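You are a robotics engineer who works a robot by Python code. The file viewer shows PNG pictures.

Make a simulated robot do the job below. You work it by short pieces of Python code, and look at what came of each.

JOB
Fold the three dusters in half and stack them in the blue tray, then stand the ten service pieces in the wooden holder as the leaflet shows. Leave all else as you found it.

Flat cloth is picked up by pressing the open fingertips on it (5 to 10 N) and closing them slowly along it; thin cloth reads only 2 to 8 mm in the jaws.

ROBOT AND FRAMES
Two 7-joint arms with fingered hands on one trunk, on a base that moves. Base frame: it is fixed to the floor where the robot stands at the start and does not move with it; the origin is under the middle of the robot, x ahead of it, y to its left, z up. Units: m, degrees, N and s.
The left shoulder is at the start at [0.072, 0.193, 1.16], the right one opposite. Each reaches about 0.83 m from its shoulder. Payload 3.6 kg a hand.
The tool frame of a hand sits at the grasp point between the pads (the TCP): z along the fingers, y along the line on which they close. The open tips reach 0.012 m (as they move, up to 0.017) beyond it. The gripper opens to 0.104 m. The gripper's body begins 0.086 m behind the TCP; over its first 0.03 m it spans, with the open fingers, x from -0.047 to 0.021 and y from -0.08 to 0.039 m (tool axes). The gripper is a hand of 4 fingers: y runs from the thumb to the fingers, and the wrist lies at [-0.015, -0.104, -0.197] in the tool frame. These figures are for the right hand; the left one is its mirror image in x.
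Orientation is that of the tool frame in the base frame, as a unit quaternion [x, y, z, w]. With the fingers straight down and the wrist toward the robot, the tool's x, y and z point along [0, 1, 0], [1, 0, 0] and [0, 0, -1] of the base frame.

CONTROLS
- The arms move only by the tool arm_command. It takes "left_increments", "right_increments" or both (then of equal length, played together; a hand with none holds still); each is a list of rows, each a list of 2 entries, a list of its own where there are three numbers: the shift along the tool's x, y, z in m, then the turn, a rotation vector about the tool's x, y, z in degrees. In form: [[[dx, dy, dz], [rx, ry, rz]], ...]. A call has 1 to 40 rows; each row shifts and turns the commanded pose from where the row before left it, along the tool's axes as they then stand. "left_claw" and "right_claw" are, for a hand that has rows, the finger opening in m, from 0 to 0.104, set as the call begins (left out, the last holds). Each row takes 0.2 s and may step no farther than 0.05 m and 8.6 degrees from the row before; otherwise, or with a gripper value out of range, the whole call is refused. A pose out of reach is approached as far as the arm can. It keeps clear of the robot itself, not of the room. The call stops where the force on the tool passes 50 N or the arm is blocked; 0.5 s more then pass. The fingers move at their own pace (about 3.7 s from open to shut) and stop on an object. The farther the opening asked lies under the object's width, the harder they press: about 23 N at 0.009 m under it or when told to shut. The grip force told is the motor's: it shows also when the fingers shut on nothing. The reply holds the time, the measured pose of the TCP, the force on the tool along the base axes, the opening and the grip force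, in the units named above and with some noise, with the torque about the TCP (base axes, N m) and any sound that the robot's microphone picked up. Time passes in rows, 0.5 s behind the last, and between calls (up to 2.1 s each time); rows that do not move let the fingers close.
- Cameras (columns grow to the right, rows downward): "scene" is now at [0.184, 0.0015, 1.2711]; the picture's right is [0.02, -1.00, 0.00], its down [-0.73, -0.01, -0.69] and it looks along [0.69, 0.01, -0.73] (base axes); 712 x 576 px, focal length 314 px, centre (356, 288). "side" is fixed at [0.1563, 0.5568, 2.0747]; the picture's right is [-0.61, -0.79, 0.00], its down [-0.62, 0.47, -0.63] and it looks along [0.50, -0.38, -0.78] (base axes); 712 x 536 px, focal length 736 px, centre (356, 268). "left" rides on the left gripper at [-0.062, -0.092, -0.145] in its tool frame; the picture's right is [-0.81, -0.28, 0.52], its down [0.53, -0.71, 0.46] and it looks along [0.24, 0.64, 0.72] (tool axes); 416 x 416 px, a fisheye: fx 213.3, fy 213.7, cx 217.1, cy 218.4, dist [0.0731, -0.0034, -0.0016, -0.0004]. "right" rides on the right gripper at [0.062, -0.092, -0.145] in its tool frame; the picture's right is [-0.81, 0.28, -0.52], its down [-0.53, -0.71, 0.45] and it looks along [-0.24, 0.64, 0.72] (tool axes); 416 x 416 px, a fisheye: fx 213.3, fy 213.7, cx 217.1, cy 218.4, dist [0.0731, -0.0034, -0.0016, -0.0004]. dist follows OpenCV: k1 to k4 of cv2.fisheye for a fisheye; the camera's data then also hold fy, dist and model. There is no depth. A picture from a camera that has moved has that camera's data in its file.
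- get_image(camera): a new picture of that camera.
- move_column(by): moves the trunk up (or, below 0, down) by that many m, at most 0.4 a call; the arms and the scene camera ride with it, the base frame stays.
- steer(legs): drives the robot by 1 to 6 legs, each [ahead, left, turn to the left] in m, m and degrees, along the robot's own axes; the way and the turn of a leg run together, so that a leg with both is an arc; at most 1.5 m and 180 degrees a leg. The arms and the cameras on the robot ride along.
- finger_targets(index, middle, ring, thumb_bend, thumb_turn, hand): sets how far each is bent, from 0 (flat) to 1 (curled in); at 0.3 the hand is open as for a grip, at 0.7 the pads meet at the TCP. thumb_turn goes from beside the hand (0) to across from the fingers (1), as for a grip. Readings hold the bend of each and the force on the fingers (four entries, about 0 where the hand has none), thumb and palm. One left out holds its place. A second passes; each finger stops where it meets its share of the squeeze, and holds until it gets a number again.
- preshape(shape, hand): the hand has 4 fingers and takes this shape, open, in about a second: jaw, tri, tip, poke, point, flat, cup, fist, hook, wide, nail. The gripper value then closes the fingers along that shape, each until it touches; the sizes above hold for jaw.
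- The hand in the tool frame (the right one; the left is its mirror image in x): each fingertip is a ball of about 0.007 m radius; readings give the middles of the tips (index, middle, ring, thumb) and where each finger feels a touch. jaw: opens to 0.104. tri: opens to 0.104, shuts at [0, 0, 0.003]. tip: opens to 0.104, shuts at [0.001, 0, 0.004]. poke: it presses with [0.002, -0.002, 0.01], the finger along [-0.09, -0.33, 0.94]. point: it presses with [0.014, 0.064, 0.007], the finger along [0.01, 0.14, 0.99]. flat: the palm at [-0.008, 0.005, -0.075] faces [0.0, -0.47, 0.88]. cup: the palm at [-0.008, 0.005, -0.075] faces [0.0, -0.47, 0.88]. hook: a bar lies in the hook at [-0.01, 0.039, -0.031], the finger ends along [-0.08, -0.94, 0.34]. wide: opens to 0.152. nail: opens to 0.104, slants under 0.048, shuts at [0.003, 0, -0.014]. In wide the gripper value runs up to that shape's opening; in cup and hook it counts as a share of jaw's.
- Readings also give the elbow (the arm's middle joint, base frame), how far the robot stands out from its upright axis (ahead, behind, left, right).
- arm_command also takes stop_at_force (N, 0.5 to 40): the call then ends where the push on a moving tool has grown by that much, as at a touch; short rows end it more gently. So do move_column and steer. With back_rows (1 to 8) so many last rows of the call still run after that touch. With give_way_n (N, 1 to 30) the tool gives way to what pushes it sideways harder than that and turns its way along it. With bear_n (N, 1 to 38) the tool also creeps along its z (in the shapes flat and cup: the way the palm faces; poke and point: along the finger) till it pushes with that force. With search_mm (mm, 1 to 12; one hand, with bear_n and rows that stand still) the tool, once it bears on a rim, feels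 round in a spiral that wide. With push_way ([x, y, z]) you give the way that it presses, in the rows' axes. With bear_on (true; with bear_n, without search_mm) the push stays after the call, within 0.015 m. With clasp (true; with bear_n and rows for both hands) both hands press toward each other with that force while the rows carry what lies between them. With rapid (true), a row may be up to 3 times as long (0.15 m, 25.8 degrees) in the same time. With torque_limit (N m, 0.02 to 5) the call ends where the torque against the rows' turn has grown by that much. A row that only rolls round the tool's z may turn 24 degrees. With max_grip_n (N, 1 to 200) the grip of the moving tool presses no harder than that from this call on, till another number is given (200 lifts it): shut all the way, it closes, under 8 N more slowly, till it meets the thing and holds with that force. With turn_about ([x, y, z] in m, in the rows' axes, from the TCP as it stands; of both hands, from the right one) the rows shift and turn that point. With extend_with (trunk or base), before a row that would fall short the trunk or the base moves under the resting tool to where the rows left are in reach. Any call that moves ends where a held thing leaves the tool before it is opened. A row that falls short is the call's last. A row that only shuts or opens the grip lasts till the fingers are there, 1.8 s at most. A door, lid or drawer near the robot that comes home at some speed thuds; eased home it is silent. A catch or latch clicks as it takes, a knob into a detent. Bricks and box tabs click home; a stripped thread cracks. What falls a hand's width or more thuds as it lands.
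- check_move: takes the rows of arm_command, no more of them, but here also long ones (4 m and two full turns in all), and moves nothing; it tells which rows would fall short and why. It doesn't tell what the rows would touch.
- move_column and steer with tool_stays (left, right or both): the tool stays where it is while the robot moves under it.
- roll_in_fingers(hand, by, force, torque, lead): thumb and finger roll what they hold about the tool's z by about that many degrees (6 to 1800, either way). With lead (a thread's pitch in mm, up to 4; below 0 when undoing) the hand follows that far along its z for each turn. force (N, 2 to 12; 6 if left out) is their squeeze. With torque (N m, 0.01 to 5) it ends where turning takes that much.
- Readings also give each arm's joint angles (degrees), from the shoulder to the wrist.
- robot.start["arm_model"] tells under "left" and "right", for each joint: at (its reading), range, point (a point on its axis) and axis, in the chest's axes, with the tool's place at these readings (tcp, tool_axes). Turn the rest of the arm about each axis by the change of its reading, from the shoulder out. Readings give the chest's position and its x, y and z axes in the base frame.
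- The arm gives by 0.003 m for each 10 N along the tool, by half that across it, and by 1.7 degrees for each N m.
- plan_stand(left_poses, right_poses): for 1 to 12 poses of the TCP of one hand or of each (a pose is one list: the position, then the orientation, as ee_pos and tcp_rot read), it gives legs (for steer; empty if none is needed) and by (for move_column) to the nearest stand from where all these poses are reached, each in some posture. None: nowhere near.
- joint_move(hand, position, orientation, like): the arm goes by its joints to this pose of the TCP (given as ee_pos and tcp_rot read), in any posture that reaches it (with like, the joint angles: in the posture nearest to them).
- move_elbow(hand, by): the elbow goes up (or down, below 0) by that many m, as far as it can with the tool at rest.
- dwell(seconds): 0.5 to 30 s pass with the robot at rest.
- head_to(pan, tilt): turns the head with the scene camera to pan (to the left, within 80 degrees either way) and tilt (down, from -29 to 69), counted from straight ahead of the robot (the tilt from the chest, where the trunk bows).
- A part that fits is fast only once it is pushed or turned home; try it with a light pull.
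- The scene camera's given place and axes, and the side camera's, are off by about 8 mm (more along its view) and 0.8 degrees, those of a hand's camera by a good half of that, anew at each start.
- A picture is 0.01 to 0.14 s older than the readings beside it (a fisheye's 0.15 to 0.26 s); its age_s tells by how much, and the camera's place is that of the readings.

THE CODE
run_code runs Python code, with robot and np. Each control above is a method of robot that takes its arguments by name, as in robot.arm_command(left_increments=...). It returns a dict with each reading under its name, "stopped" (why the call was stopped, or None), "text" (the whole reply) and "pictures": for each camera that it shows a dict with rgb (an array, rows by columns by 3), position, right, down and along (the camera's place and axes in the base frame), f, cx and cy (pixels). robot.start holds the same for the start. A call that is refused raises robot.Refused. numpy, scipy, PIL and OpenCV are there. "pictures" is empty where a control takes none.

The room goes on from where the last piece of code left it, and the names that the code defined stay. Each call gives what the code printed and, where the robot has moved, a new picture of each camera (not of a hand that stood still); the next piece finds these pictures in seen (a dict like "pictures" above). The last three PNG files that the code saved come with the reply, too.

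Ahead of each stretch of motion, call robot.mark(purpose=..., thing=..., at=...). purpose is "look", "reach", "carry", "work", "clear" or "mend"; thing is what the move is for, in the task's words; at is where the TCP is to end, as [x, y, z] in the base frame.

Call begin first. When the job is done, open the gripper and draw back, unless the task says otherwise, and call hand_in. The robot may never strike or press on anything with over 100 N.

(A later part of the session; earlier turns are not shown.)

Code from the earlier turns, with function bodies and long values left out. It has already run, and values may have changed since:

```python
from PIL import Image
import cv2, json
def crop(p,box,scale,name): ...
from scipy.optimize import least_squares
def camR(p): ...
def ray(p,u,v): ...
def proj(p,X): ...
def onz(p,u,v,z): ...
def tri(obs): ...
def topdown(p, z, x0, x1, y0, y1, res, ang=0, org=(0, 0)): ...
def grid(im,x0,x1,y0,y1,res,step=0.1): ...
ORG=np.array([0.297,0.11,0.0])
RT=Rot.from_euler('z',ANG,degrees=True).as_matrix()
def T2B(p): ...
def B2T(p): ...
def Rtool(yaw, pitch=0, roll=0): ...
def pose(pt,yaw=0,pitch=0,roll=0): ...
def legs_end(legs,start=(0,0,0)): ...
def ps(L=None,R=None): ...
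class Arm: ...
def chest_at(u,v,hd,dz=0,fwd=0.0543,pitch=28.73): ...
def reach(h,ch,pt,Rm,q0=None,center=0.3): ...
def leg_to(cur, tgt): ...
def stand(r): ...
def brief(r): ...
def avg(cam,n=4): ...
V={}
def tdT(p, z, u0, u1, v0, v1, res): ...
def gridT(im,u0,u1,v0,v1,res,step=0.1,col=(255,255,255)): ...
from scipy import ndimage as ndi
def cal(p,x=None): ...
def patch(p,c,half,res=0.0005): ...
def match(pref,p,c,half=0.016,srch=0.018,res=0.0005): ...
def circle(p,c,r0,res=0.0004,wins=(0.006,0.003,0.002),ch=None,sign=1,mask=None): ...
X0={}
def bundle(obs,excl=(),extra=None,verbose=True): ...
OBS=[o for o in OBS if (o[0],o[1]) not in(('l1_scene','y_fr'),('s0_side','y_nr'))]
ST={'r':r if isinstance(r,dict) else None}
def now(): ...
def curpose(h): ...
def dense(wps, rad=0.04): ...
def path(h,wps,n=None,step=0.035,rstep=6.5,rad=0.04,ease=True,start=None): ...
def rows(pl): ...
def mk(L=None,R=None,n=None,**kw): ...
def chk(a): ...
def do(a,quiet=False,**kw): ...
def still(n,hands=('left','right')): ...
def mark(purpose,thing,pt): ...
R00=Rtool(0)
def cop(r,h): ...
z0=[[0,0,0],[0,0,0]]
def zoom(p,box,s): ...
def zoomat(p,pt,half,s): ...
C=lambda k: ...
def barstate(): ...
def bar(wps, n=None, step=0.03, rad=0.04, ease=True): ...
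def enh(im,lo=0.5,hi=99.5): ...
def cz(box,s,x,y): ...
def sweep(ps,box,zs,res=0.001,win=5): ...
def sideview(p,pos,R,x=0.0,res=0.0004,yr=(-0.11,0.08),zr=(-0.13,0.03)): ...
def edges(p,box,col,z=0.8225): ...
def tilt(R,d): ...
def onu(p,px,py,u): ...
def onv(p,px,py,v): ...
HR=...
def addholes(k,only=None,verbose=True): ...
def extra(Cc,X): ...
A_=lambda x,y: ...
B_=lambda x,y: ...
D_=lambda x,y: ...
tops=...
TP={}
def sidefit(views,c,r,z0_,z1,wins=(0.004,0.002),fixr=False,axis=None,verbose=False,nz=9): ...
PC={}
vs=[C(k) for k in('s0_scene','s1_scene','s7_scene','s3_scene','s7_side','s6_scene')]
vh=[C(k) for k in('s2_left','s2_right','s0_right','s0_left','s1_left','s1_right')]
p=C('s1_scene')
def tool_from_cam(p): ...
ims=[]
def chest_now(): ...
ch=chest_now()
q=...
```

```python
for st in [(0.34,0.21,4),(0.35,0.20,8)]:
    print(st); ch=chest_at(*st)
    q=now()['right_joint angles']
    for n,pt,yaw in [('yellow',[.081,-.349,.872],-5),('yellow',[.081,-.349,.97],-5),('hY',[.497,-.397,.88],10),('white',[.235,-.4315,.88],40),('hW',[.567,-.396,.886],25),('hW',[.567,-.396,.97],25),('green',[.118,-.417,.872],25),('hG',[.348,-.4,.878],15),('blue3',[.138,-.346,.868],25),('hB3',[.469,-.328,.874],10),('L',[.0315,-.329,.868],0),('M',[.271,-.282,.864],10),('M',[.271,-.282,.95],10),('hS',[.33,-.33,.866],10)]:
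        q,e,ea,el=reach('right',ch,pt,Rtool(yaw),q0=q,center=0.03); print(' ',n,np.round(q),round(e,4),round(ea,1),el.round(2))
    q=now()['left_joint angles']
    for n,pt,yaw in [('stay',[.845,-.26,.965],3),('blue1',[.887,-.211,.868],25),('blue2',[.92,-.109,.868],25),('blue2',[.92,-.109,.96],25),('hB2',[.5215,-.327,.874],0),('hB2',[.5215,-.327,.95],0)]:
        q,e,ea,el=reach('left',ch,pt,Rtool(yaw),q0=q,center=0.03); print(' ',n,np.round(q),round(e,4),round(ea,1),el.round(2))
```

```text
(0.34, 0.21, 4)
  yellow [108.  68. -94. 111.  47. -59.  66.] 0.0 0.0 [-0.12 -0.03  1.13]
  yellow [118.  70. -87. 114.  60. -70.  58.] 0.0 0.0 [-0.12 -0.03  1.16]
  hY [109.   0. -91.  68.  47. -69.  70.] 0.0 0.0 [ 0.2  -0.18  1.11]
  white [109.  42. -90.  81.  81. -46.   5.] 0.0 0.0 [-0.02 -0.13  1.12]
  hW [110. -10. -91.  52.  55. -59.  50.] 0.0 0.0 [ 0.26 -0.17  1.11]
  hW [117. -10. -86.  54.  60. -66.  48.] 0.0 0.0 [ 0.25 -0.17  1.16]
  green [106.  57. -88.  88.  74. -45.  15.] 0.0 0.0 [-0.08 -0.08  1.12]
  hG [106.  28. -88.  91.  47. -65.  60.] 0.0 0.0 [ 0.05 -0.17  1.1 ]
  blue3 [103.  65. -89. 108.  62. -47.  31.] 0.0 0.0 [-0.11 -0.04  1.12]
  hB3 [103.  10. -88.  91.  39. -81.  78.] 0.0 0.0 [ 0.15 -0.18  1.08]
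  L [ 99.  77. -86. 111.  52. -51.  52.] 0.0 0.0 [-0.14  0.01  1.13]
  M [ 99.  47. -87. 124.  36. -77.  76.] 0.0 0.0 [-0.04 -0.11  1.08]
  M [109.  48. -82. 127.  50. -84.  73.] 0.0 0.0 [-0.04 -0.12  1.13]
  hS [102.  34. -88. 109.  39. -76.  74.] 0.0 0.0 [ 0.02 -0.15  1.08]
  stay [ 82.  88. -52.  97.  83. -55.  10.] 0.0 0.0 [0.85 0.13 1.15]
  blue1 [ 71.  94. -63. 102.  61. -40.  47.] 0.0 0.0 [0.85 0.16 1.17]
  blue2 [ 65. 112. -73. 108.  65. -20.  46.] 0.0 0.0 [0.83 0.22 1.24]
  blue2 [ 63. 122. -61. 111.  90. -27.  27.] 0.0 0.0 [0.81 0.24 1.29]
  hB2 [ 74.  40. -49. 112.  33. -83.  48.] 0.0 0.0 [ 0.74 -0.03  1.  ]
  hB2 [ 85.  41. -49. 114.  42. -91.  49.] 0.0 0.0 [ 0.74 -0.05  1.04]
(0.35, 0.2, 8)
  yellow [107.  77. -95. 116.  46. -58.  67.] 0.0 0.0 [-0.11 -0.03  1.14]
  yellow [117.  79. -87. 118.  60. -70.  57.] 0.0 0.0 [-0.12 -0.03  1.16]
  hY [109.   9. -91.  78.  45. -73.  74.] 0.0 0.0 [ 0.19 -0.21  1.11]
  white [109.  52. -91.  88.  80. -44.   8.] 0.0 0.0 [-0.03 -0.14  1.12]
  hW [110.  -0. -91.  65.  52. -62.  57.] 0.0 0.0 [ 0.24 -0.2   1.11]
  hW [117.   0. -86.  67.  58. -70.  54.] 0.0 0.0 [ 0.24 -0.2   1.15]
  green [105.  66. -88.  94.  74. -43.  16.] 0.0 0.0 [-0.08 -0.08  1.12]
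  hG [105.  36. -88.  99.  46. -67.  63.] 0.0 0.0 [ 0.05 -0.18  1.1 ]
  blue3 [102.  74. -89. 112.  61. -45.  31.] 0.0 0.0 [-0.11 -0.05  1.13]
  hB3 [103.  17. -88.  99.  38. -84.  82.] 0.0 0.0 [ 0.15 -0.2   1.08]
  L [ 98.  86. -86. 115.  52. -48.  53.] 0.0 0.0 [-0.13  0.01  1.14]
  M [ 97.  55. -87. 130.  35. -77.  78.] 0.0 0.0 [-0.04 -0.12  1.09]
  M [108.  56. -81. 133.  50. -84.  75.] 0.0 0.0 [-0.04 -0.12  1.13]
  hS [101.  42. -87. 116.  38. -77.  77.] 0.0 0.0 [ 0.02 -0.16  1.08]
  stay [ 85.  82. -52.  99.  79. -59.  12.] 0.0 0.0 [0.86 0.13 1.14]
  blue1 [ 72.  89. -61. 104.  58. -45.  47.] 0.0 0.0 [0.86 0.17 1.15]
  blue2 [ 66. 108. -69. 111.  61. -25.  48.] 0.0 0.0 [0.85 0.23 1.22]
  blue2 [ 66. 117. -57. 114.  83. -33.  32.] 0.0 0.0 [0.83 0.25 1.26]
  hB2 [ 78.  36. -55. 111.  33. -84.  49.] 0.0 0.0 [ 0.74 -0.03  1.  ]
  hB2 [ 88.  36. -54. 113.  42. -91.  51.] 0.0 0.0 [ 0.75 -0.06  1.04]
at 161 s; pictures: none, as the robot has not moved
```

```python
def tcp_for(h,c,R,off=None):
    off=np.array([-0.0025 if h=='right' else 0.0025,0.0005,0]) if off is None else off
    return np.array(c[:2])-(RT.T@R@off)[:2]
mark('reach','yellow bottle',[0.083,-0.349,0.872])
lg,_=leg_to(stand(now()),(0.35,0.20,8)); print(lg)
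r=robot.steer(legs=[lg],tool_stays='left'); ST['r']=r; brief(r)
Ry=Rtool(-8); t=tcp_for('right',PC['yellow']['c'],Ry)
a=mk(R=[([t[0]+0.04,t[1]+0.012,0.98],Ry),([*t,0.945],Ry)],rad=0.03)
c=chk(a)
if 'every row is in reach' in c['text'] and r['stopped'] is None:
    r=do(a,right_claw=0.046,max_grip_n=12)
    for k in('scene','right','side'): V['y0_'+k]=avg(k)
```

```text
[-0.035, -0.008, -18.0]
left T [ 0.8468 -0.2589  0.9652] F [-0.2, 0.2, -0.1] w 0.0223 gf 0.0 q [ 78  87 -50 104  76 -45  16] elb [0.87 0.16 1.15]
right T [ 0.4747 -0.3166  0.9747] F [-0.2, 0.2, -0.2] w 0.0276 gf 0.0 q [ 118    9  -89   99   50 -105  105] elb [ 0.2  -0.21  1.16]
stand (np.float64(0.3528), np.float64(0.2009), np.float64(8.2)) chest [0.5679, 0.3895, 1.1676] t 163.9 stopped None
check: every row is in reach
right fingertips at the last pose, as now bent (base frame): [[0.525, -0.197, 0.941], [0.508, -0.201, 0.941], [0.492, -0.207, 0.945], [0.507, -0.155, 0.942]]
left T [ 0.8466 -0.2594  0.9652] F [-0.2, 0.2, 0.0] w 0.0223 gf 0.1 q [ 78  87 -50 104  76 -45  16] elb [0.87 0.16 1.15]
right T [ 0.0832 -0.3496  0.9446] F [-0.1, 0.3, 0.0] w 0.0441 gf 0.1 q [114  78 -88 118  55 -69  63] elb [-0.11 -0.03  1.15]
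stand (np.float64(0.3527), np.float64(0.2008), np.float64(8.2)) chest [0.5679, 0.3891, 1.1679] t 167.0 stopped None
>> right joints allow a turn about the tool's z of: [130.0, -200.0]
at 167 s; pictures: scene, right, side
```

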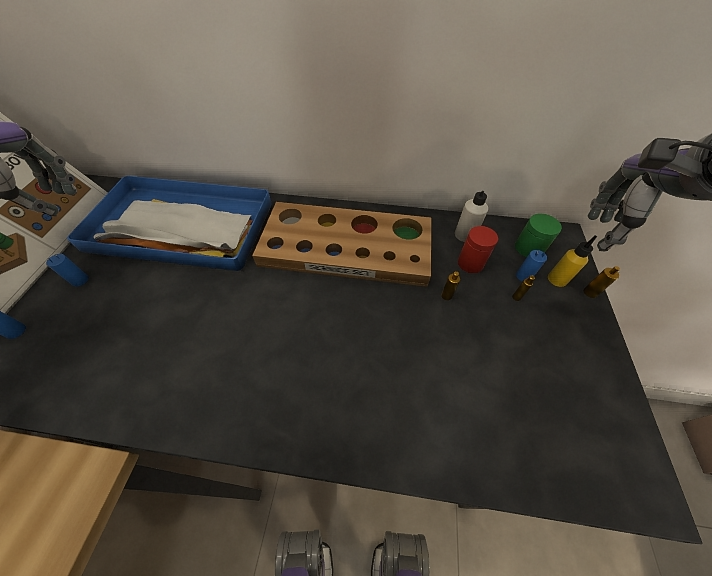

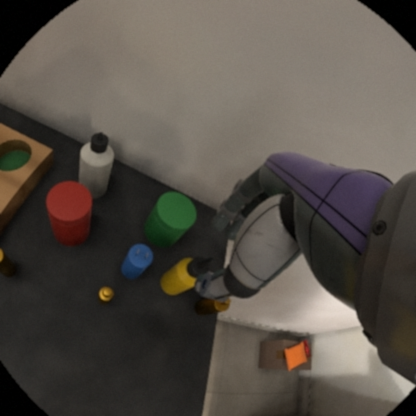

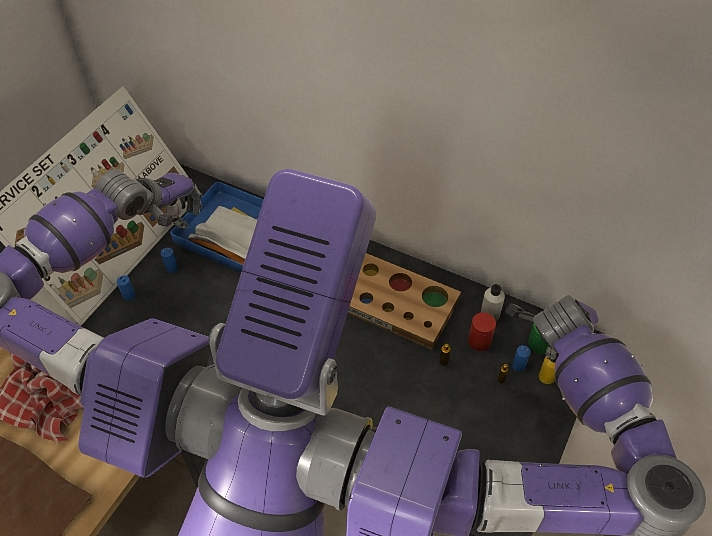

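```python
def ring(c,r,z,n=48):
    a=np.linspace(0,2*np.pi,n); return ORG+np.stack([c[0]+r*np.cos(a),c[1]+r*np.sin(a),np.full(n,z)],1)@RT.T
def overlay(p,pt,half,s,curves,col=(0,255,255)):
    u,v=proj(p,T2B(pt)); M=np.array([[s,0,(half-u)*s],[0,s,(half-v)*s]],float)
    im=cv2.warpAffine(p['rgb'],M,(int(2*half*s),int(2*half*s)),flags=cv2.INTER_CUBIC)
    im=np.clip(255*(im/255.0)**0.75*1.1,0,255).astype(np.uint8)
    for cv_ in curves:
        q=(proj(p,cv_)-[u-half,v-half])*s
        for x,y in q: cv2.circle(im,(int(round(x)),int(round(y))),1,col,-1)
    return im
def cylc(k): d=PC[k]; return [ring(d['c'],d['r'],d.get('bot',0.82)),ring(d['c'],d['r'],d['top'])]
addholes('y0_scene'); addholes('y0_right')
cv_=sum([cylc(k) for k in('white','red','green','blue3','yellow','M','S','L')],[])
Image.fromarray(np.hstack([overlay(C('y0_right'),[0.14,-0.36,0.85],100,3.5,cv_),overlay(C('y0_scene'),[0.14,-0.36,0.85],100,3.5,cv_)])).save('a.png')
for k in('white','red','green','blue3','yellow'):
    c,r_,e,n=sidefit([C('y0_right'),C('y0_scene'),C('s0_scene'),C('s1_scene')],PC[k]['c'],PC[k]['r'],0.828,PC[k]['top']-0.008,fixr=True); print(k,c,(c-PC[k]['c'])*1000,e)
```

```text
y0_scene hW(-0.2,-0.1) hY(-0.1,-0.1) hR(0.0,-0.1) hG(0.1,-0.2) hB1(0.0,-0.1) hB2(-0.0,-0.1) hB3(0.1,-0.0) hL(0.1,-0.1) hM(0.1,-0.2) hS(0.2,0.1)
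y0_right 
white [ 0.2349 -0.4317] [ 0.1562 -0.2279] 0.0003475760591251237
red [ 0.2281 -0.361 ] [ 0.3362 -0.3667] 0.0004001078917079959
green [ 0.1178 -0.4167] [-0.1823  0.0479] 0.0005509139200765012
blue3 [ 0.1377 -0.3465] [ 0.0463 -0.2772] 0.00036607940546765083
yellow [ 0.0811 -0.3487] [-0.1687  0.7373] 0.00035130764793261243
at 167 s; pictures: a.png
```

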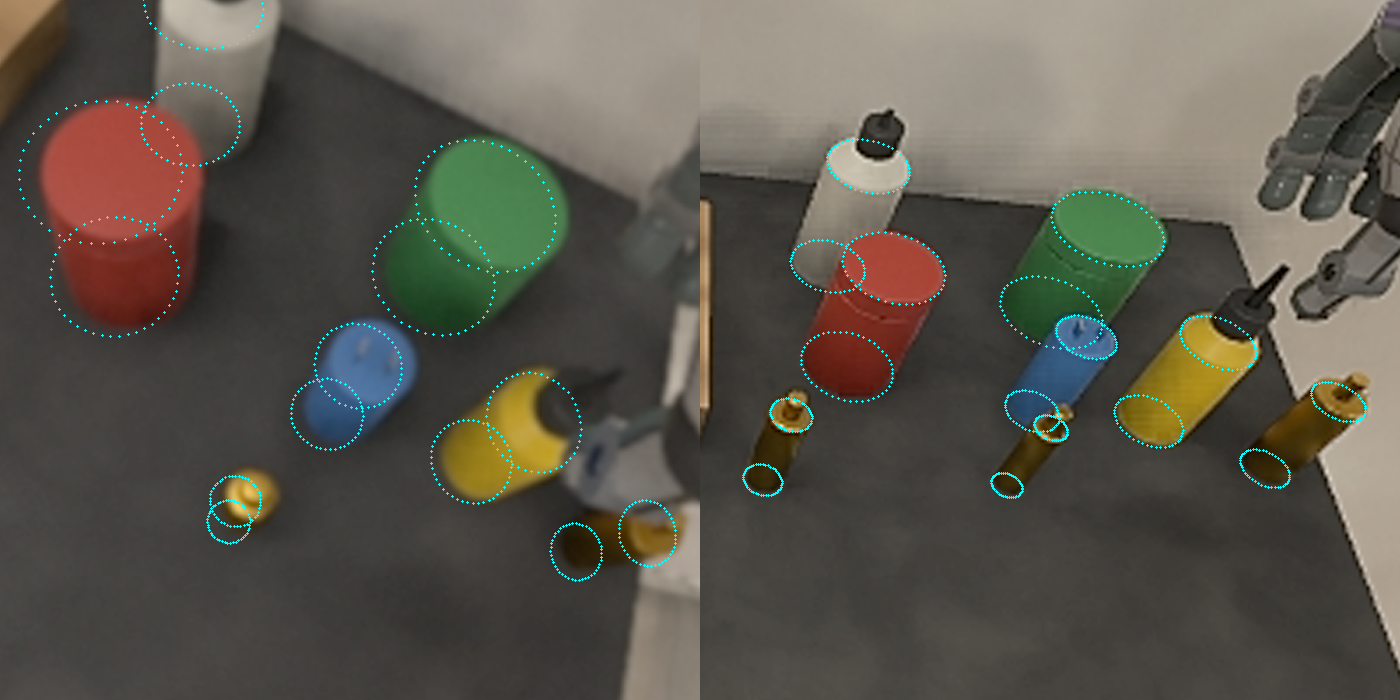

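```python
old=V['y0_right']; V['y0_right']=avg('right')
print(old['position'],V['y0_right']['position'],old['along'],V['y0_right']['along'])
p_,R_=curpose('right'); print(R_.T@(V['y0_right']['position']-T2B(p_)), R_.T@V['y0_right']['along'])
Image.fromarray(np.hstack([overlay(C('y0_right'),[0.14,-0.36,0.85],100,3.5,cv_),overlay(V['y0_right'],[0.14,-0.36,0.85],100,3.5,cv_)])).save('a.png')
Image.fromarray(np.hstack([overlay(C('s2_right'),[0.14,-0.36,0.85],100,3.5,cv_),overlay(C('s2_left'),[0.14,-0.36,0.85],100,3.5,cv_)])).save('b.png')
```

```text
[ 0.5486 -0.0727  1.0886] [ 0.5486 -0.0727  1.0886] [-0.0612 -0.6873 -0.7238] [-0.0612 -0.6873 -0.7238]
[ 0.0628 -0.091  -0.1441] [-0.2441  0.6443  0.7248]
at 167 s; pictures: a.png, b.png
```

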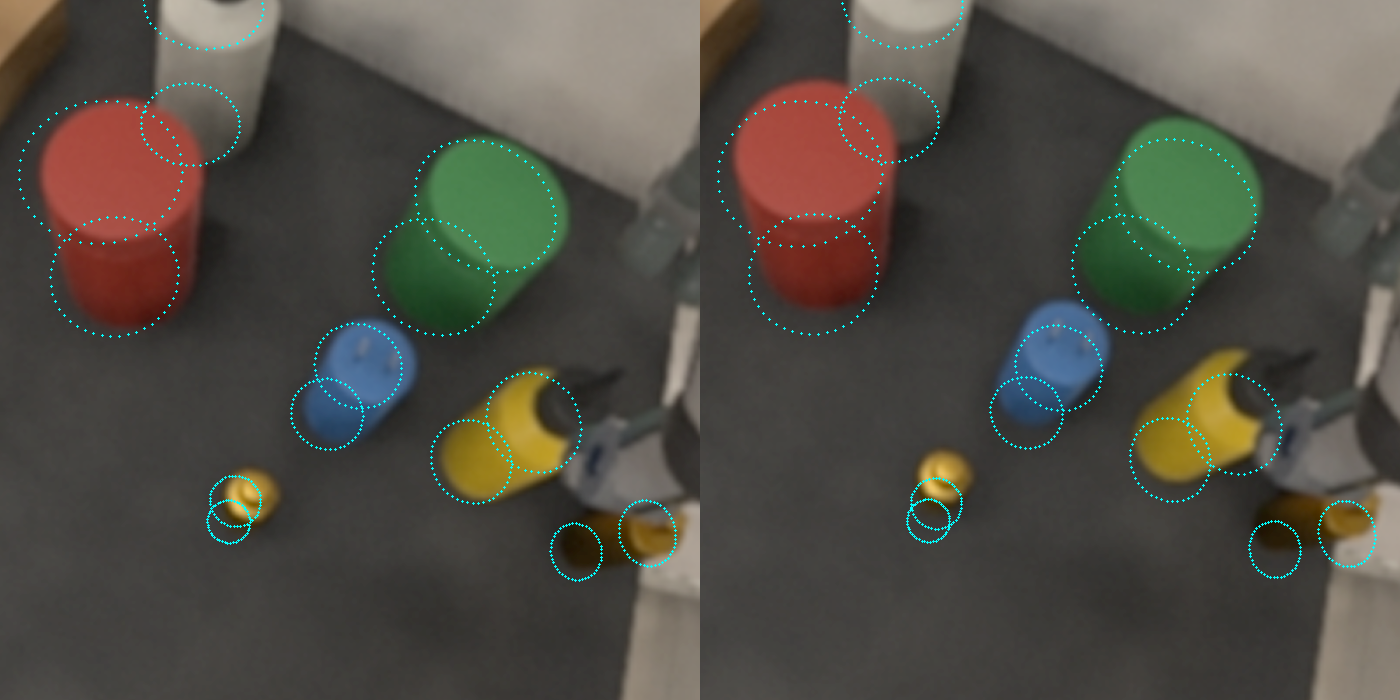

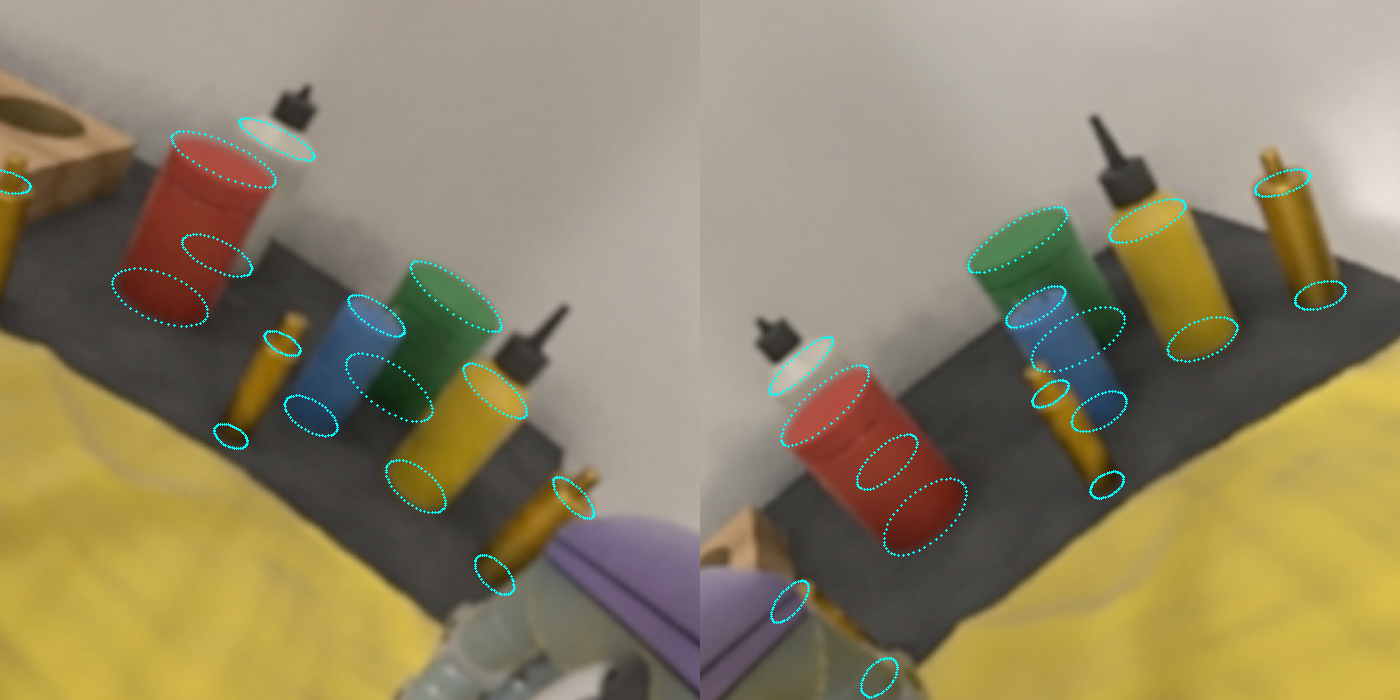

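```python
print(V['y0_right']['age_s'])
r=robot.dwell(seconds=0.5); ST['r']=r; brief(r)
V['y0_right']=avg('right')
Image.fromarray(np.hstack([overlay(C('y0_right'),[0.14,-0.36,0.85],100,3.5,cv_),overlay(C('y0_right'),[0.36,-0.38,0.85],100,3.5,[ring(X0[h],HR[h],X0[h][2]) for h in HR])])).save('a.png')
```

```text
0.232
left T [ 0.8466 -0.2594  0.9652] F [-0.2, 0.2, -0.1] w 0.0223 gf 0.0 q [ 78  87 -50 104  76 -45  16] elb [0.87 0.16 1.15]
right T [ 0.0834 -0.3494  0.9448] F [-0.1, 0.3, 0.0] w 0.0441 gf 0.0 q [114  78 -88 118  55 -69  63] elb [-0.11 -0.03  1.15]
stand (np.float64(0.3527), np.float64(0.2008), np.float64(8.2)) chest [0.5679, 0.3892, 1.1679] t 167.5 stopped None
>> left_mean force: [-0.24, 0.22, -0.04]
>> right_mean force: [-0.04, 0.34, -0.02]
at 167 s; pictures: scene, side, a.png
```

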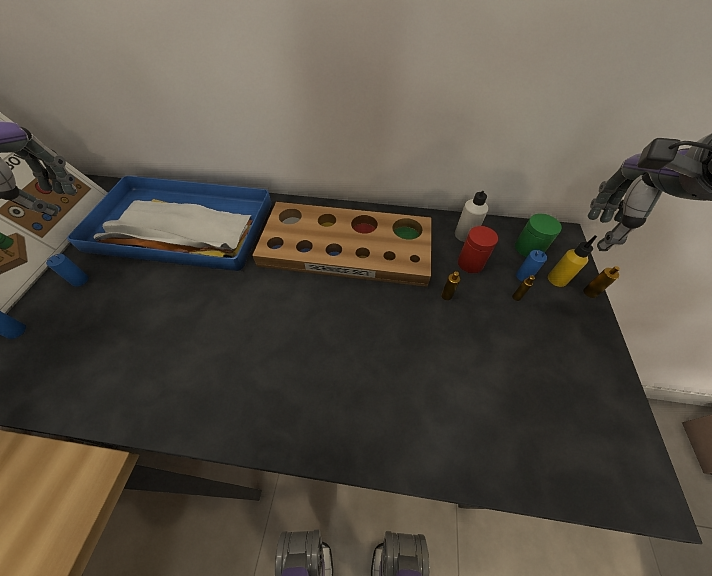

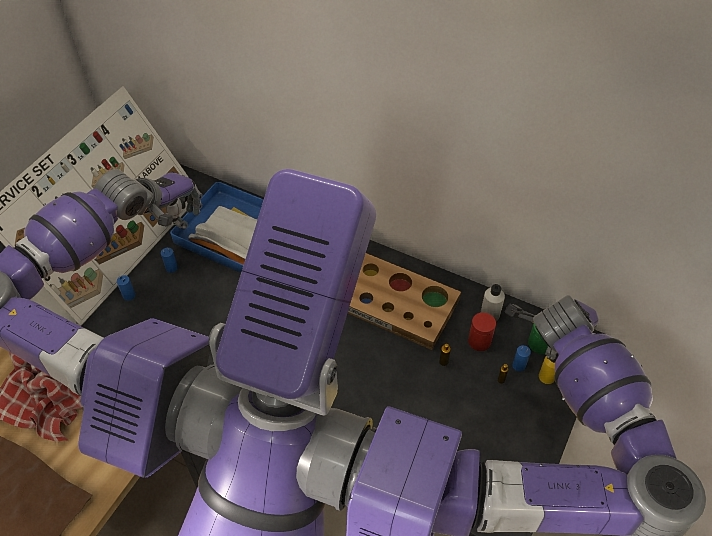

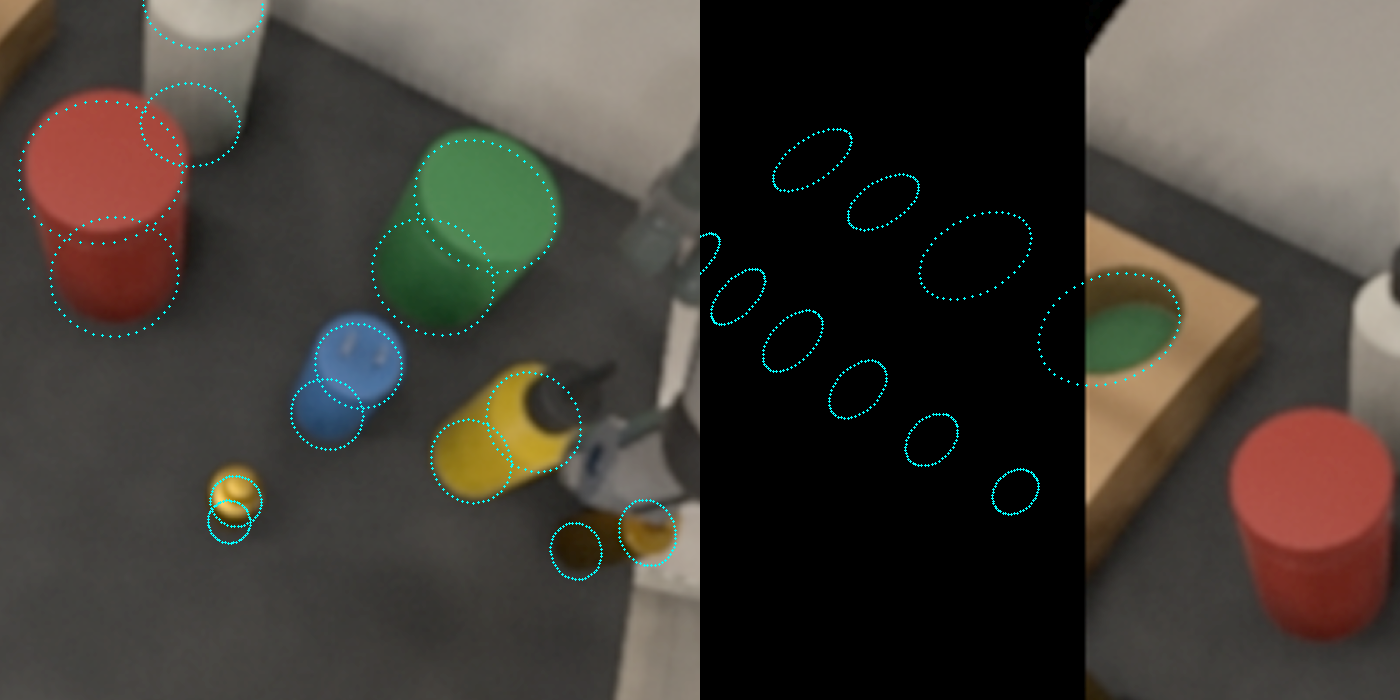

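```python
def circle2(p,c,r,wins=(0.006,0.003),fixr=True,mask=None):
    c=np.array(c,float); f=np.sqrt(p['rgb'].astype(np.float32)+2)
    for w in wins:
        an=np.linspace(0,2*np.pi,72,endpoint=False); rs=r+np.arange(-w,w,0.0001)
        if mask is not None: an=an[mask(an)]
        U=c[0]+np.cos(an)[:,None]*rs; Vv=c[1]+np.sin(an)[:,None]*rs
        uv=proj(p,ORG+np.stack([U,Vv,np.full_like(U,c[2])],-1)@RT.T).astype(np.float32)
        I=cv2.remap(f,uv[...,0],uv[...,1],cv2.INTER_CUBIC); Gm=np.linalg.norm(ndi.gaussian_filter1d(I,5,axis=1,order=1,mode='nearest'),axis=2)
        k=Gm.argmax(1); ok=(k>0)&(k<len(rs)-1)&(uv.min((1,2))>1); i=np.arange(len(an))
        pu=U[i,k][ok]; pv=Vv[i,k][ok]
        if ok.sum()<10: return c,r,1.0
        if fixr: s=least_squares(lambda x:np.hypot(pu-x[0],pv-x[1])-r,c[:2],loss='cauchy',f_scale=0.0005,x_scale=0.001)
        else: s=least_squares(lambda x:np.hypot(pu-x[0],pv-x[1])-x[2],[*c[:2],r],loss='cauchy',f_scale=0.0005,x_scale=0.001); r=s.x[2]
        c[:2]=s.x[:2]
    return c,r,float(np.median(np.abs(s.fun)))
for n in('red','green','blue3'):
    X0['t'+n]=np.array([*PC[n]['c'],PC[n]['top']]); o=[]
    for k in('y0_right','y0_scene','s0_scene','s1_scene','s7_side','s0_side','s0_right','s1_left','s0_left','s7_scene'):
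        if (n,k) in(('blue3','s0_side'),('green','s7_scene'),('green','s0_left')): continue
        c,r_,e=circle2(C(k),X0['t'+n],PC[n]['r'],fixr=False); o.append((k,((c-X0['t'+n])[:2]*1000).round(1).tolist(),round(float(r_)*2000,1),round(e*1000,2)))
        if e<0.0008 and abs(r_-PC[n]['r'])<0.0015: OBS.append((k,'t'+n,*proj(C(k),T2B(c)),0.3))
    print(n,o)
bundle(OBS,excl=('s4_right','s8_right'),extra=extra)
```

```text
red [('y0_right', [0.8, -4.0], 46.5, 0.13), ('y0_scene', [0.4, -0.4], 45.8, 0.2), ('s0_scene', [-0.3, 0.1], 45.7, 0.25), ('s1_scene', [0.2, 0.1], 45.8, 0.28), ('s7_side', [0.2, -0.4], 45.8, 0.2), ('s0_side', [0.1, -0.5], 45.9, 0.18), ('s0_right', [-0.1, -1.6], 46.3, 0.75), ('s1_left', [0.7, -0.6], 47.0, 0.86), ('s0_left', [-0.1, -1.6], 47.2, 0.41), ('s7_scene', [0.0, -0.3], 45.9, 0.2)]
green [('y0_right', [-0.3, -4.8], 53.4, 0.23), ('y0_scene', [-1.6, -2.6], 52.1, 0.22), ('s0_scene', [1.6, -1.8], 52.2, 0.32), ('s1_scene', [0.1, -3.3], 52.0, 0.29), ('s7_side', [0.2, -1.8], 52.1, 0.17), ('s0_side', [0.3, -1.8], 52.1, 0.18), ('s0_right', [4.1, -2.6], 53.5, 0.55), ('s1_left', [0.2, -1.7], 52.7, 0.75)]
blue3 [('y0_right', [0.5, -2.9], 26.7, 0.1), ('y0_scene', [0.5, 0.0], 26.2, 0.2), ('s0_scene', [-0.3, 0.5], 26.0, 0.21), ('s1_scene', [0.3, 0.3], 26.8, 0.41), ('s7_side', [0.0, -0.3], 26.2, 0.13), ('s0_right', [1.4, -1.4], 27.3, 0.53), ('s1_left', [1.1, 0.2], 28.4, 0.63), ('s0_left', [-0.3, -1.9], 27.3, 0.31), ('s7_scene', [-0.1, 0.0], 26.2, 0.21)]
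scene [1.3 2.5 4.4] [ 0.14 -0.15 -0.98] +- [0.4 0.6 0.8] [0.04 0.03 0.02]
side [ 2.2 -2.1  3.7] [-0.37 -0.19  0.04] +- [3.5 3.5 1.4] [0.13 0.13 0.06]
left [ 4.1 -3.   5.8] [-0.2   0.13  0.3 ] +- [1.  0.8 0.8] [0.07 0.1  0.06]
right [-0.3  8.7  0.6] [-0.    0.32  0.27] +- [0.7 0.6 0.7] [0.06 0.07 0.03]
hB1 [ 0.5735 -0.3254  0.8487] [0.2 0.3 1. ]
hB2 [ 0.5216 -0.3264  0.8487] [0.2 0.3 1. ]
hB3 [ 0.4695 -0.3274  0.8486] [0.2 0.3 1. ]
hG [ 0.3478 -0.3996  0.8488] [0.2 0.3 1. ]
hL [ 0.4196 -0.3283  0.8487] [0.2 0.3 1. ]
hM [ 0.3736 -0.3291  0.8488] [0.2 0.3 1. ]
hR [ 0.4269 -0.3982  0.8487] [0.2 0.3 1. ]
hS [ 0.3305 -0.33    0.8487] [0.2 0.3 1. ]
hW [ 0.5669 -0.3955  0.8486] [0.3 0.3 1. ]
hY [ 0.4969 -0.3967  0.8487] [0.3 0.3 1. ]
o_fl [ 0.8545 -0.2564  0.8232] [1.7 1.  1.5]
o_fr [ 0.6029 -0.2546  0.8223] [1.1 0.9 1.3]
o_nl [ 0.8573 -0.0063  0.8231] [1.6 0.7 1.4]
o_nr [ 0.5989 -0.0054  0.8219] [1.1 0.6 1.3]
tblue3 [ 0.1379 -0.3471  0.8736] [0.3 0.4 1. ]
tgreen [ 0.1184 -0.4172  0.8806] [0.3 0.5 1. ]
tred [ 0.228  -0.3621  0.8883] [0.3 0.4 1. ]
w_fl [ 0.5599 -0.2595  0.8239] [1.  0.8 1.3]
w_fr [ 0.314  -0.262   0.8241] [0.7 0.7 1.2]
w_nl [ 0.5647 -0.0116  0.8243] [1.  0.5 1.2]
w_nr [ 0.3122 -0.0093  0.8233] [0.6 0.4 1.2]
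y_fl [ 0.2734 -0.2656  0.8226] [0.7 0.7 1.2]
y_fr [ 0.0261 -0.2671  0.8229] [0.4 0.6 1.2]
y_nl [ 0.275  -0.0159  0.8233] [0.6 0.4 1.2]
y_nr [ 0.0197 -0.0153  0.8231] [0.5 0.4 1.3]
{'s1_scene': 0.19, 's0_scene': 0.25, 's0_left': 0.48, 's1_left': 0.31, 's0_right': 0.34, 's1_right': 0.31, 's1_side': 0.08, 'l1_scene': 0.25, 's0_side': 0.11, 's2_scene': 0.05, 's2_side': 0.03, 's3_scene': 0.06, 's3_right': 0.1, 's4_scene': 0.06, 's5_left': 0.36, 's5_right': 0.4, 's6_scene': 0.08, 's7_scene': 0.15, 's7_right': 0.19, 's8_scene': 0.04, 's8_left': 0.57, 'y0_scene': 0.09, 'y0_right': 0.57, 's7_side': 0.09}
at 167 s; pictures: none, as the robot has not moved
```

```python
def settle(a,n=1):
    for k in a: a[k]=a[k]+[z0]*n
    return a
def tipcurves(h,p):
    pos,R=curpose(h); out=[]
    for t_ in now()[h+'_fingertips']:
        X=T2B(pos)+R@np.array(t_); d=X-p['position']; d/=np.linalg.norm(d); e1=np.cross(d,[0,0,1.]); e1/=np.linalg.norm(e1); e2=np.cross(d,e1)
        an=np.linspace(0,2*np.pi,24); out.append(X+0.007*(np.cos(an)[:,None]*e1+np.sin(an)[:,None]*e2))
    return out
t=tcp_for('right',PC['yellow']['c']+[0,-0.0005],Ry)
a=settle(mk(R=[([*t,0.872],Ry)],n=6),2)
r=do(a,right_claw=0.046,stop_at_force=None) if False else do(a,right_claw=0.046)
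for k in('scene','right'): V['y1_'+k]=avg(k)
Image.fromarray(np.hstack([overlay(C('y1_right'),[*t,0.85],70,5,cylc('yellow')+cylc('blue3')+cylc('green')+tipcurves('right',C('y1_right'))),overlay(C('y1_scene'),[*t,0.86],50,7,cylc('yellow')+tipcurves('right',C('y1_scene')))])).save('a.png')
```

```text
left T [ 0.8467 -0.2593  0.9652] F [-0.2, 0.2, 0.0] w 0.0223 gf 0.0 q [ 78  87 -50 104  76 -45  16] elb [0.87 0.16 1.15]
right T [ 0.0842 -0.3499  0.8716] F [-0.3, 0.4, 0.0] w 0.0441 gf 0.1 q [108  76 -95 116  46 -60  70] elb [-0.11 -0.04  1.14]
stand (np.float64(0.3527), np.float64(0.2008), np.float64(8.2)) chest [0.568, 0.3891, 1.1676] t 169.1 stopped None
>> left_mean force: [-0.3, 0.23, 0.02]
>> right_mean force: [-0.3, 0.37, -0.09]
>> right joints allow a turn about the tool's z of: [120.0, -200.0]
at 169 s; pictures: scene, right, side, a.png
```

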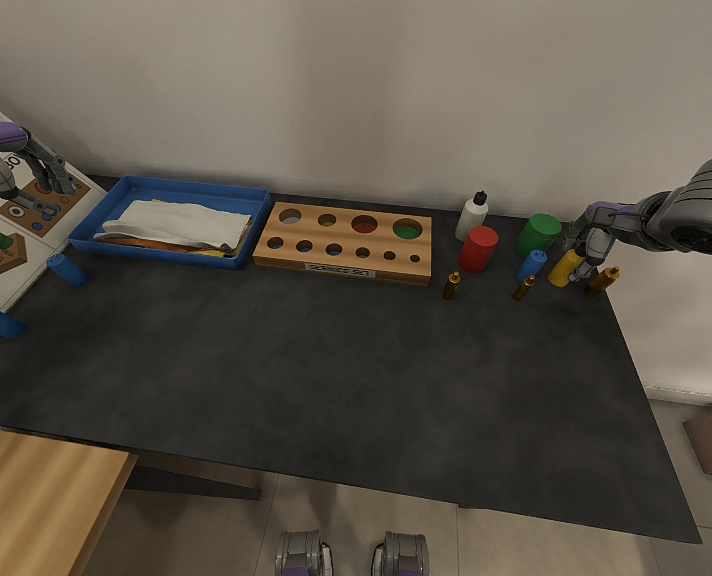

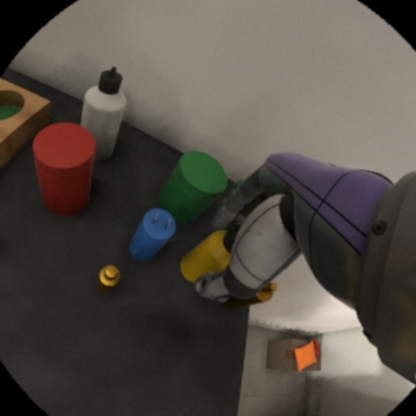

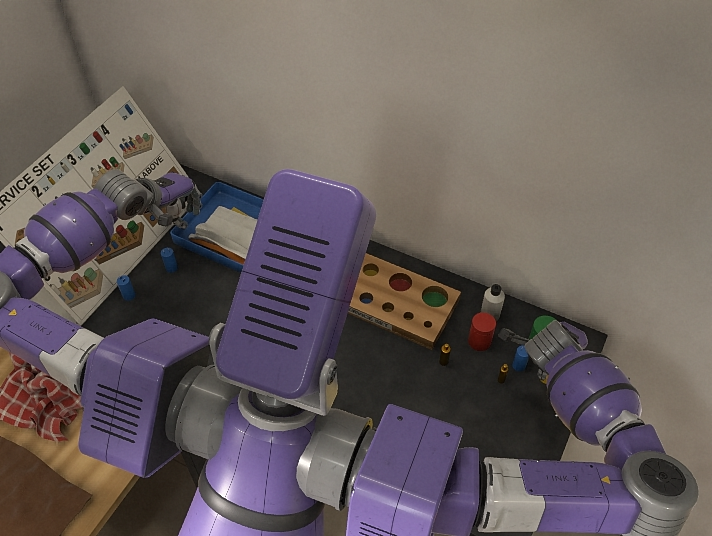

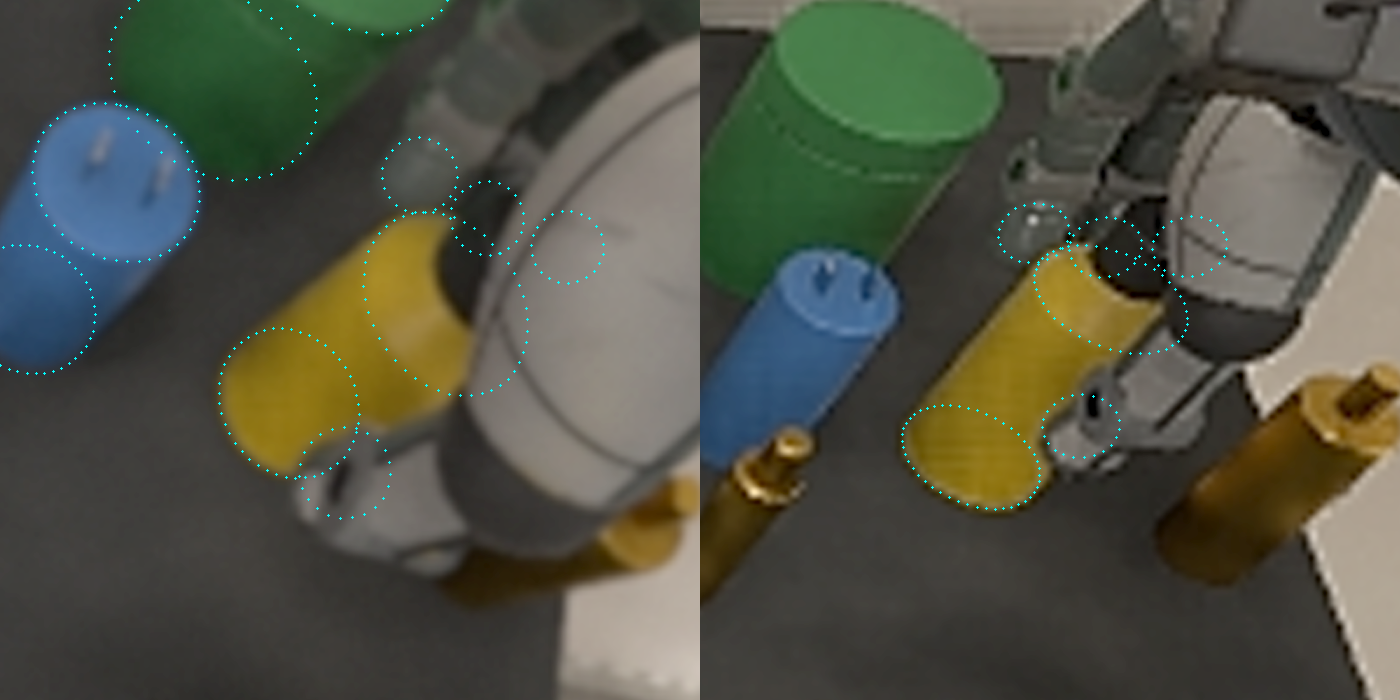

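```python
import inspect
print(PC); print(X0); print(HR)
print(curpose('right'))
print({k:v for k,v in now().items() if k not in ('pictures','text')})
```

```text
{'white': {'c': array([ 0.2347, -0.4315]), 'r': 0.02, 'top': np.float64(0.8900638642279924)}, 'red': {'c': array([ 0.2278, -0.3606]), 'r': 0.023, 'top': np.float64(0.8909132711865779)}, 'green': {'c': array([ 0.118 , -0.4168]), 'r': 0.026, 'top': np.float64(0.8801870855907576)}, 'blue3': {'c': array([ 0.1376, -0.3462]), 'r': 0.013, 'top': np.float64(0.8759092428193269)}, 'yellow': {'c': array([ 0.0812, -0.3494]), 'r': 0.016, 'top': np.float64(0.8792327959187923)}, 'M': {'c': array([ 0.2707, -0.2823]), 'r': 0.009, 'top': np.float64(0.871242414430607)}, 'S': {'c': array([ 0.1559, -0.2982]), 'r': 0.007, 'top': np.float64(0.8660398293108403)}, 'L': {'c': array([ 0.0315, -0.3287]), 'r': 0.011, 'top': np.float64(0.8725660511606129)}, 'blue1': {'c': array([ 0.887 , -0.2112]), 'r': 0.013, 'top': np.float64(0.8743500186350294)}, 'blue2': {'c': array([ 0.9198, -0.1087]), 'r': 0.013, 'top': np.float64(0.8749077484052681)}}
{'y_fl': array([ 0.2734, -0.2656,  0.8226]), 'y_fr': array([ 0.0261, -0.2671,  0.8229]), 'y_nl': array([ 0.275 , -0.0159,  0.8233]), 'y_nr': array([ 0.0197, -0.0153,  0.8231]), 'w_fl': array([ 0.5599, -0.2595,  0.8239]), 'w_fr': array([ 0.314 , -0.262 ,  0.8241]), 'w_nl': array([ 0.5647, -0.0116,  0.8243]), 'w_nr': array([ 0.3122, -0.0093,  0.8233]), 'o_fl': array([ 0.8545, -0.2564,  0.8232]), 'o_fr': array([ 0.6029, -0.2546,  0.8223]), 'o_nl': array([ 0.8573, -0.0063,  0.8231]), 'o_nr': array([ 0.5989, -0.0054,  0.8219]), 'hW': array([ 0.5669, -0.3955,  0.8486]), 'hY': array([ 0.4969, -0.3967,  0.8487]), 'hR': array([ 0.4269, -0.3982,  0.8487]), 'hG': array([ 0.3478, -0.3996,  0.8488]), 'hB1': array([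 0.5735, -0.3254,  0.8487]), 'hB2': array([ 0.5216, -0.3264,  0.8487]), 'hB3': array([ 0.4695, -0.3274,  0.8486]), 'hL': array([ 0.4196, -0.3283,  0.8487]), 'hM': array([ 0.3736, -0.3291,  0.8488]), 'hS': array([ 0.3305, -0.33  ,  0.8487]), 'tred': array([ 0.228 , -0.3621,  0.8883]), 'tgreen': array([ 0.1184, -0.4172,  0.8806]), 'tblue3': array([ 0.1379, -0.3471,  0.8736])}
{'hW': 0.0214, 'hY': 0.0172, 'hR': 0.0242, 'hG': 0.0272, 'hB1': 0.01425, 'hB2': 0.01425, 'hB3': 0.01425, 'hL': 0.0123, 'hM': 0.0102, 'hS': 0.0082}
(array([ 0.0842, -0.3499,  0.8716]), array([[ 0.9625,  0.2713, -0.0025],
       [ 0.2713, -0.9625,  0.0037],
       [-0.0014, -0.0042, -1.    ]]))
{'stopped': None, 'time_s': 169.1, 'left_ee_pos': [1.1769, 0.2098, 0.9652], 'left_tcp_rot': [0.97, 0.232, 0.017, 0.072], 'left_wrist_force': [-0.2, 0.2, 0.0], 'left_mean force': [-0.3, 0.23, 0.02], 'left_moment': [-0.02, -0.03, 0.02], 'left_grip_width': 0.0223, 'left_gripper_force': 0.0, 'left_shape': 'jaw', 'left_bend': [0.62, 0.61, 0.62, 0.62, 1.0], 'left_finger forces': [0.1, 0.1, 0.0, 0.1, 0.0, 0.0], 'left_fingertips': [[-0.0067, 0.018, 0.0038], [0.0102, 0.0197, 0.0041], [0.0278, 0.0183, 0.0004], [-0.0002, -0.0189, 0.0032]], 'left_joint angles': [78.2, 87.4, -50.3, 104.4, 76.4, -45.2, 16.5], 'left_elbow': [1.026, 0.605, 1.148], 'right_ee_pos': [0.5137, -0.1773, 0.8716], 'right_tcp_rot': [0.991, 0.137, -0.001, -0.002], 'right_wrist_force': [-0.3, 0.4, 0.0], 'right_mean force': [-0.3, 0.37, -0.09], 'right_moment': [-0.06, -0.04, 0.01], 'right_grip_width': 0.0441, 'right_gripper_force': 0.1, 'right_shape': 'jaw', 'right_bend': [0.52, 0.53, 0.52, 0.53, 1.0], 'right_finger forces': [0.0, 0.1, 0.0, 0.0, 0.0, 0.0], 'right_fingertips': [[0.005, 0.0294, 0.0039], [-0.0109, 0.0297, 0.004], [-0.0276, 0.0317, 0.0005], [0.0004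, -0.0308, 0.0028]], 'right_joint angles': [108.5, 76.3, -95.1, 115.5, 45.9, -60.2, 69.6], 'right_elbow': [0.214, 0.032, 1.137], "right joints allow a turn about the tool's z of": [120.0, -200.0], 'trunk travel left (down, up)': [-0.391, 0.145], 'robot x, y, heading': [0.5404, 0.4348, -58.3], 'stands out': [0.58, 0.26, 0.57, 0.56], 'chest position': [0.568, 0.3891, 1.1676], 'chest axes': [[0.46, -0.7447, -0.4837], [0.8508, 0.5255, 0.0], [0.2542, -0.4115, 0.8753]], 'head pan, tilt': [0.1, 55.0]}
at 169 s; pictures: none, as the robot has not moved
```

```python
from PIL import Image
ps=avg('scene',4); pr=avg('right',4); pside=avg('side',2)
Image.fromarray(cv2.resize(ps['rgb'],None,fx=2,fy=2,interpolation=cv2.INTER_CUBIC)).save('a.png')
Image.fromarray(cv2.resize(pr['rgb'],None,fx=2,fy=2,interpolation=cv2.INTER_CUBIC)).save('b.png')
Image.fromarray(cv2.resize(pside['rgb'],None,fx=2,fy=2,interpolation=cv2.INTER_CUBIC)).save('c.png')
```

```text
at 169 s; pictures: a.png, b.png, c.png
```

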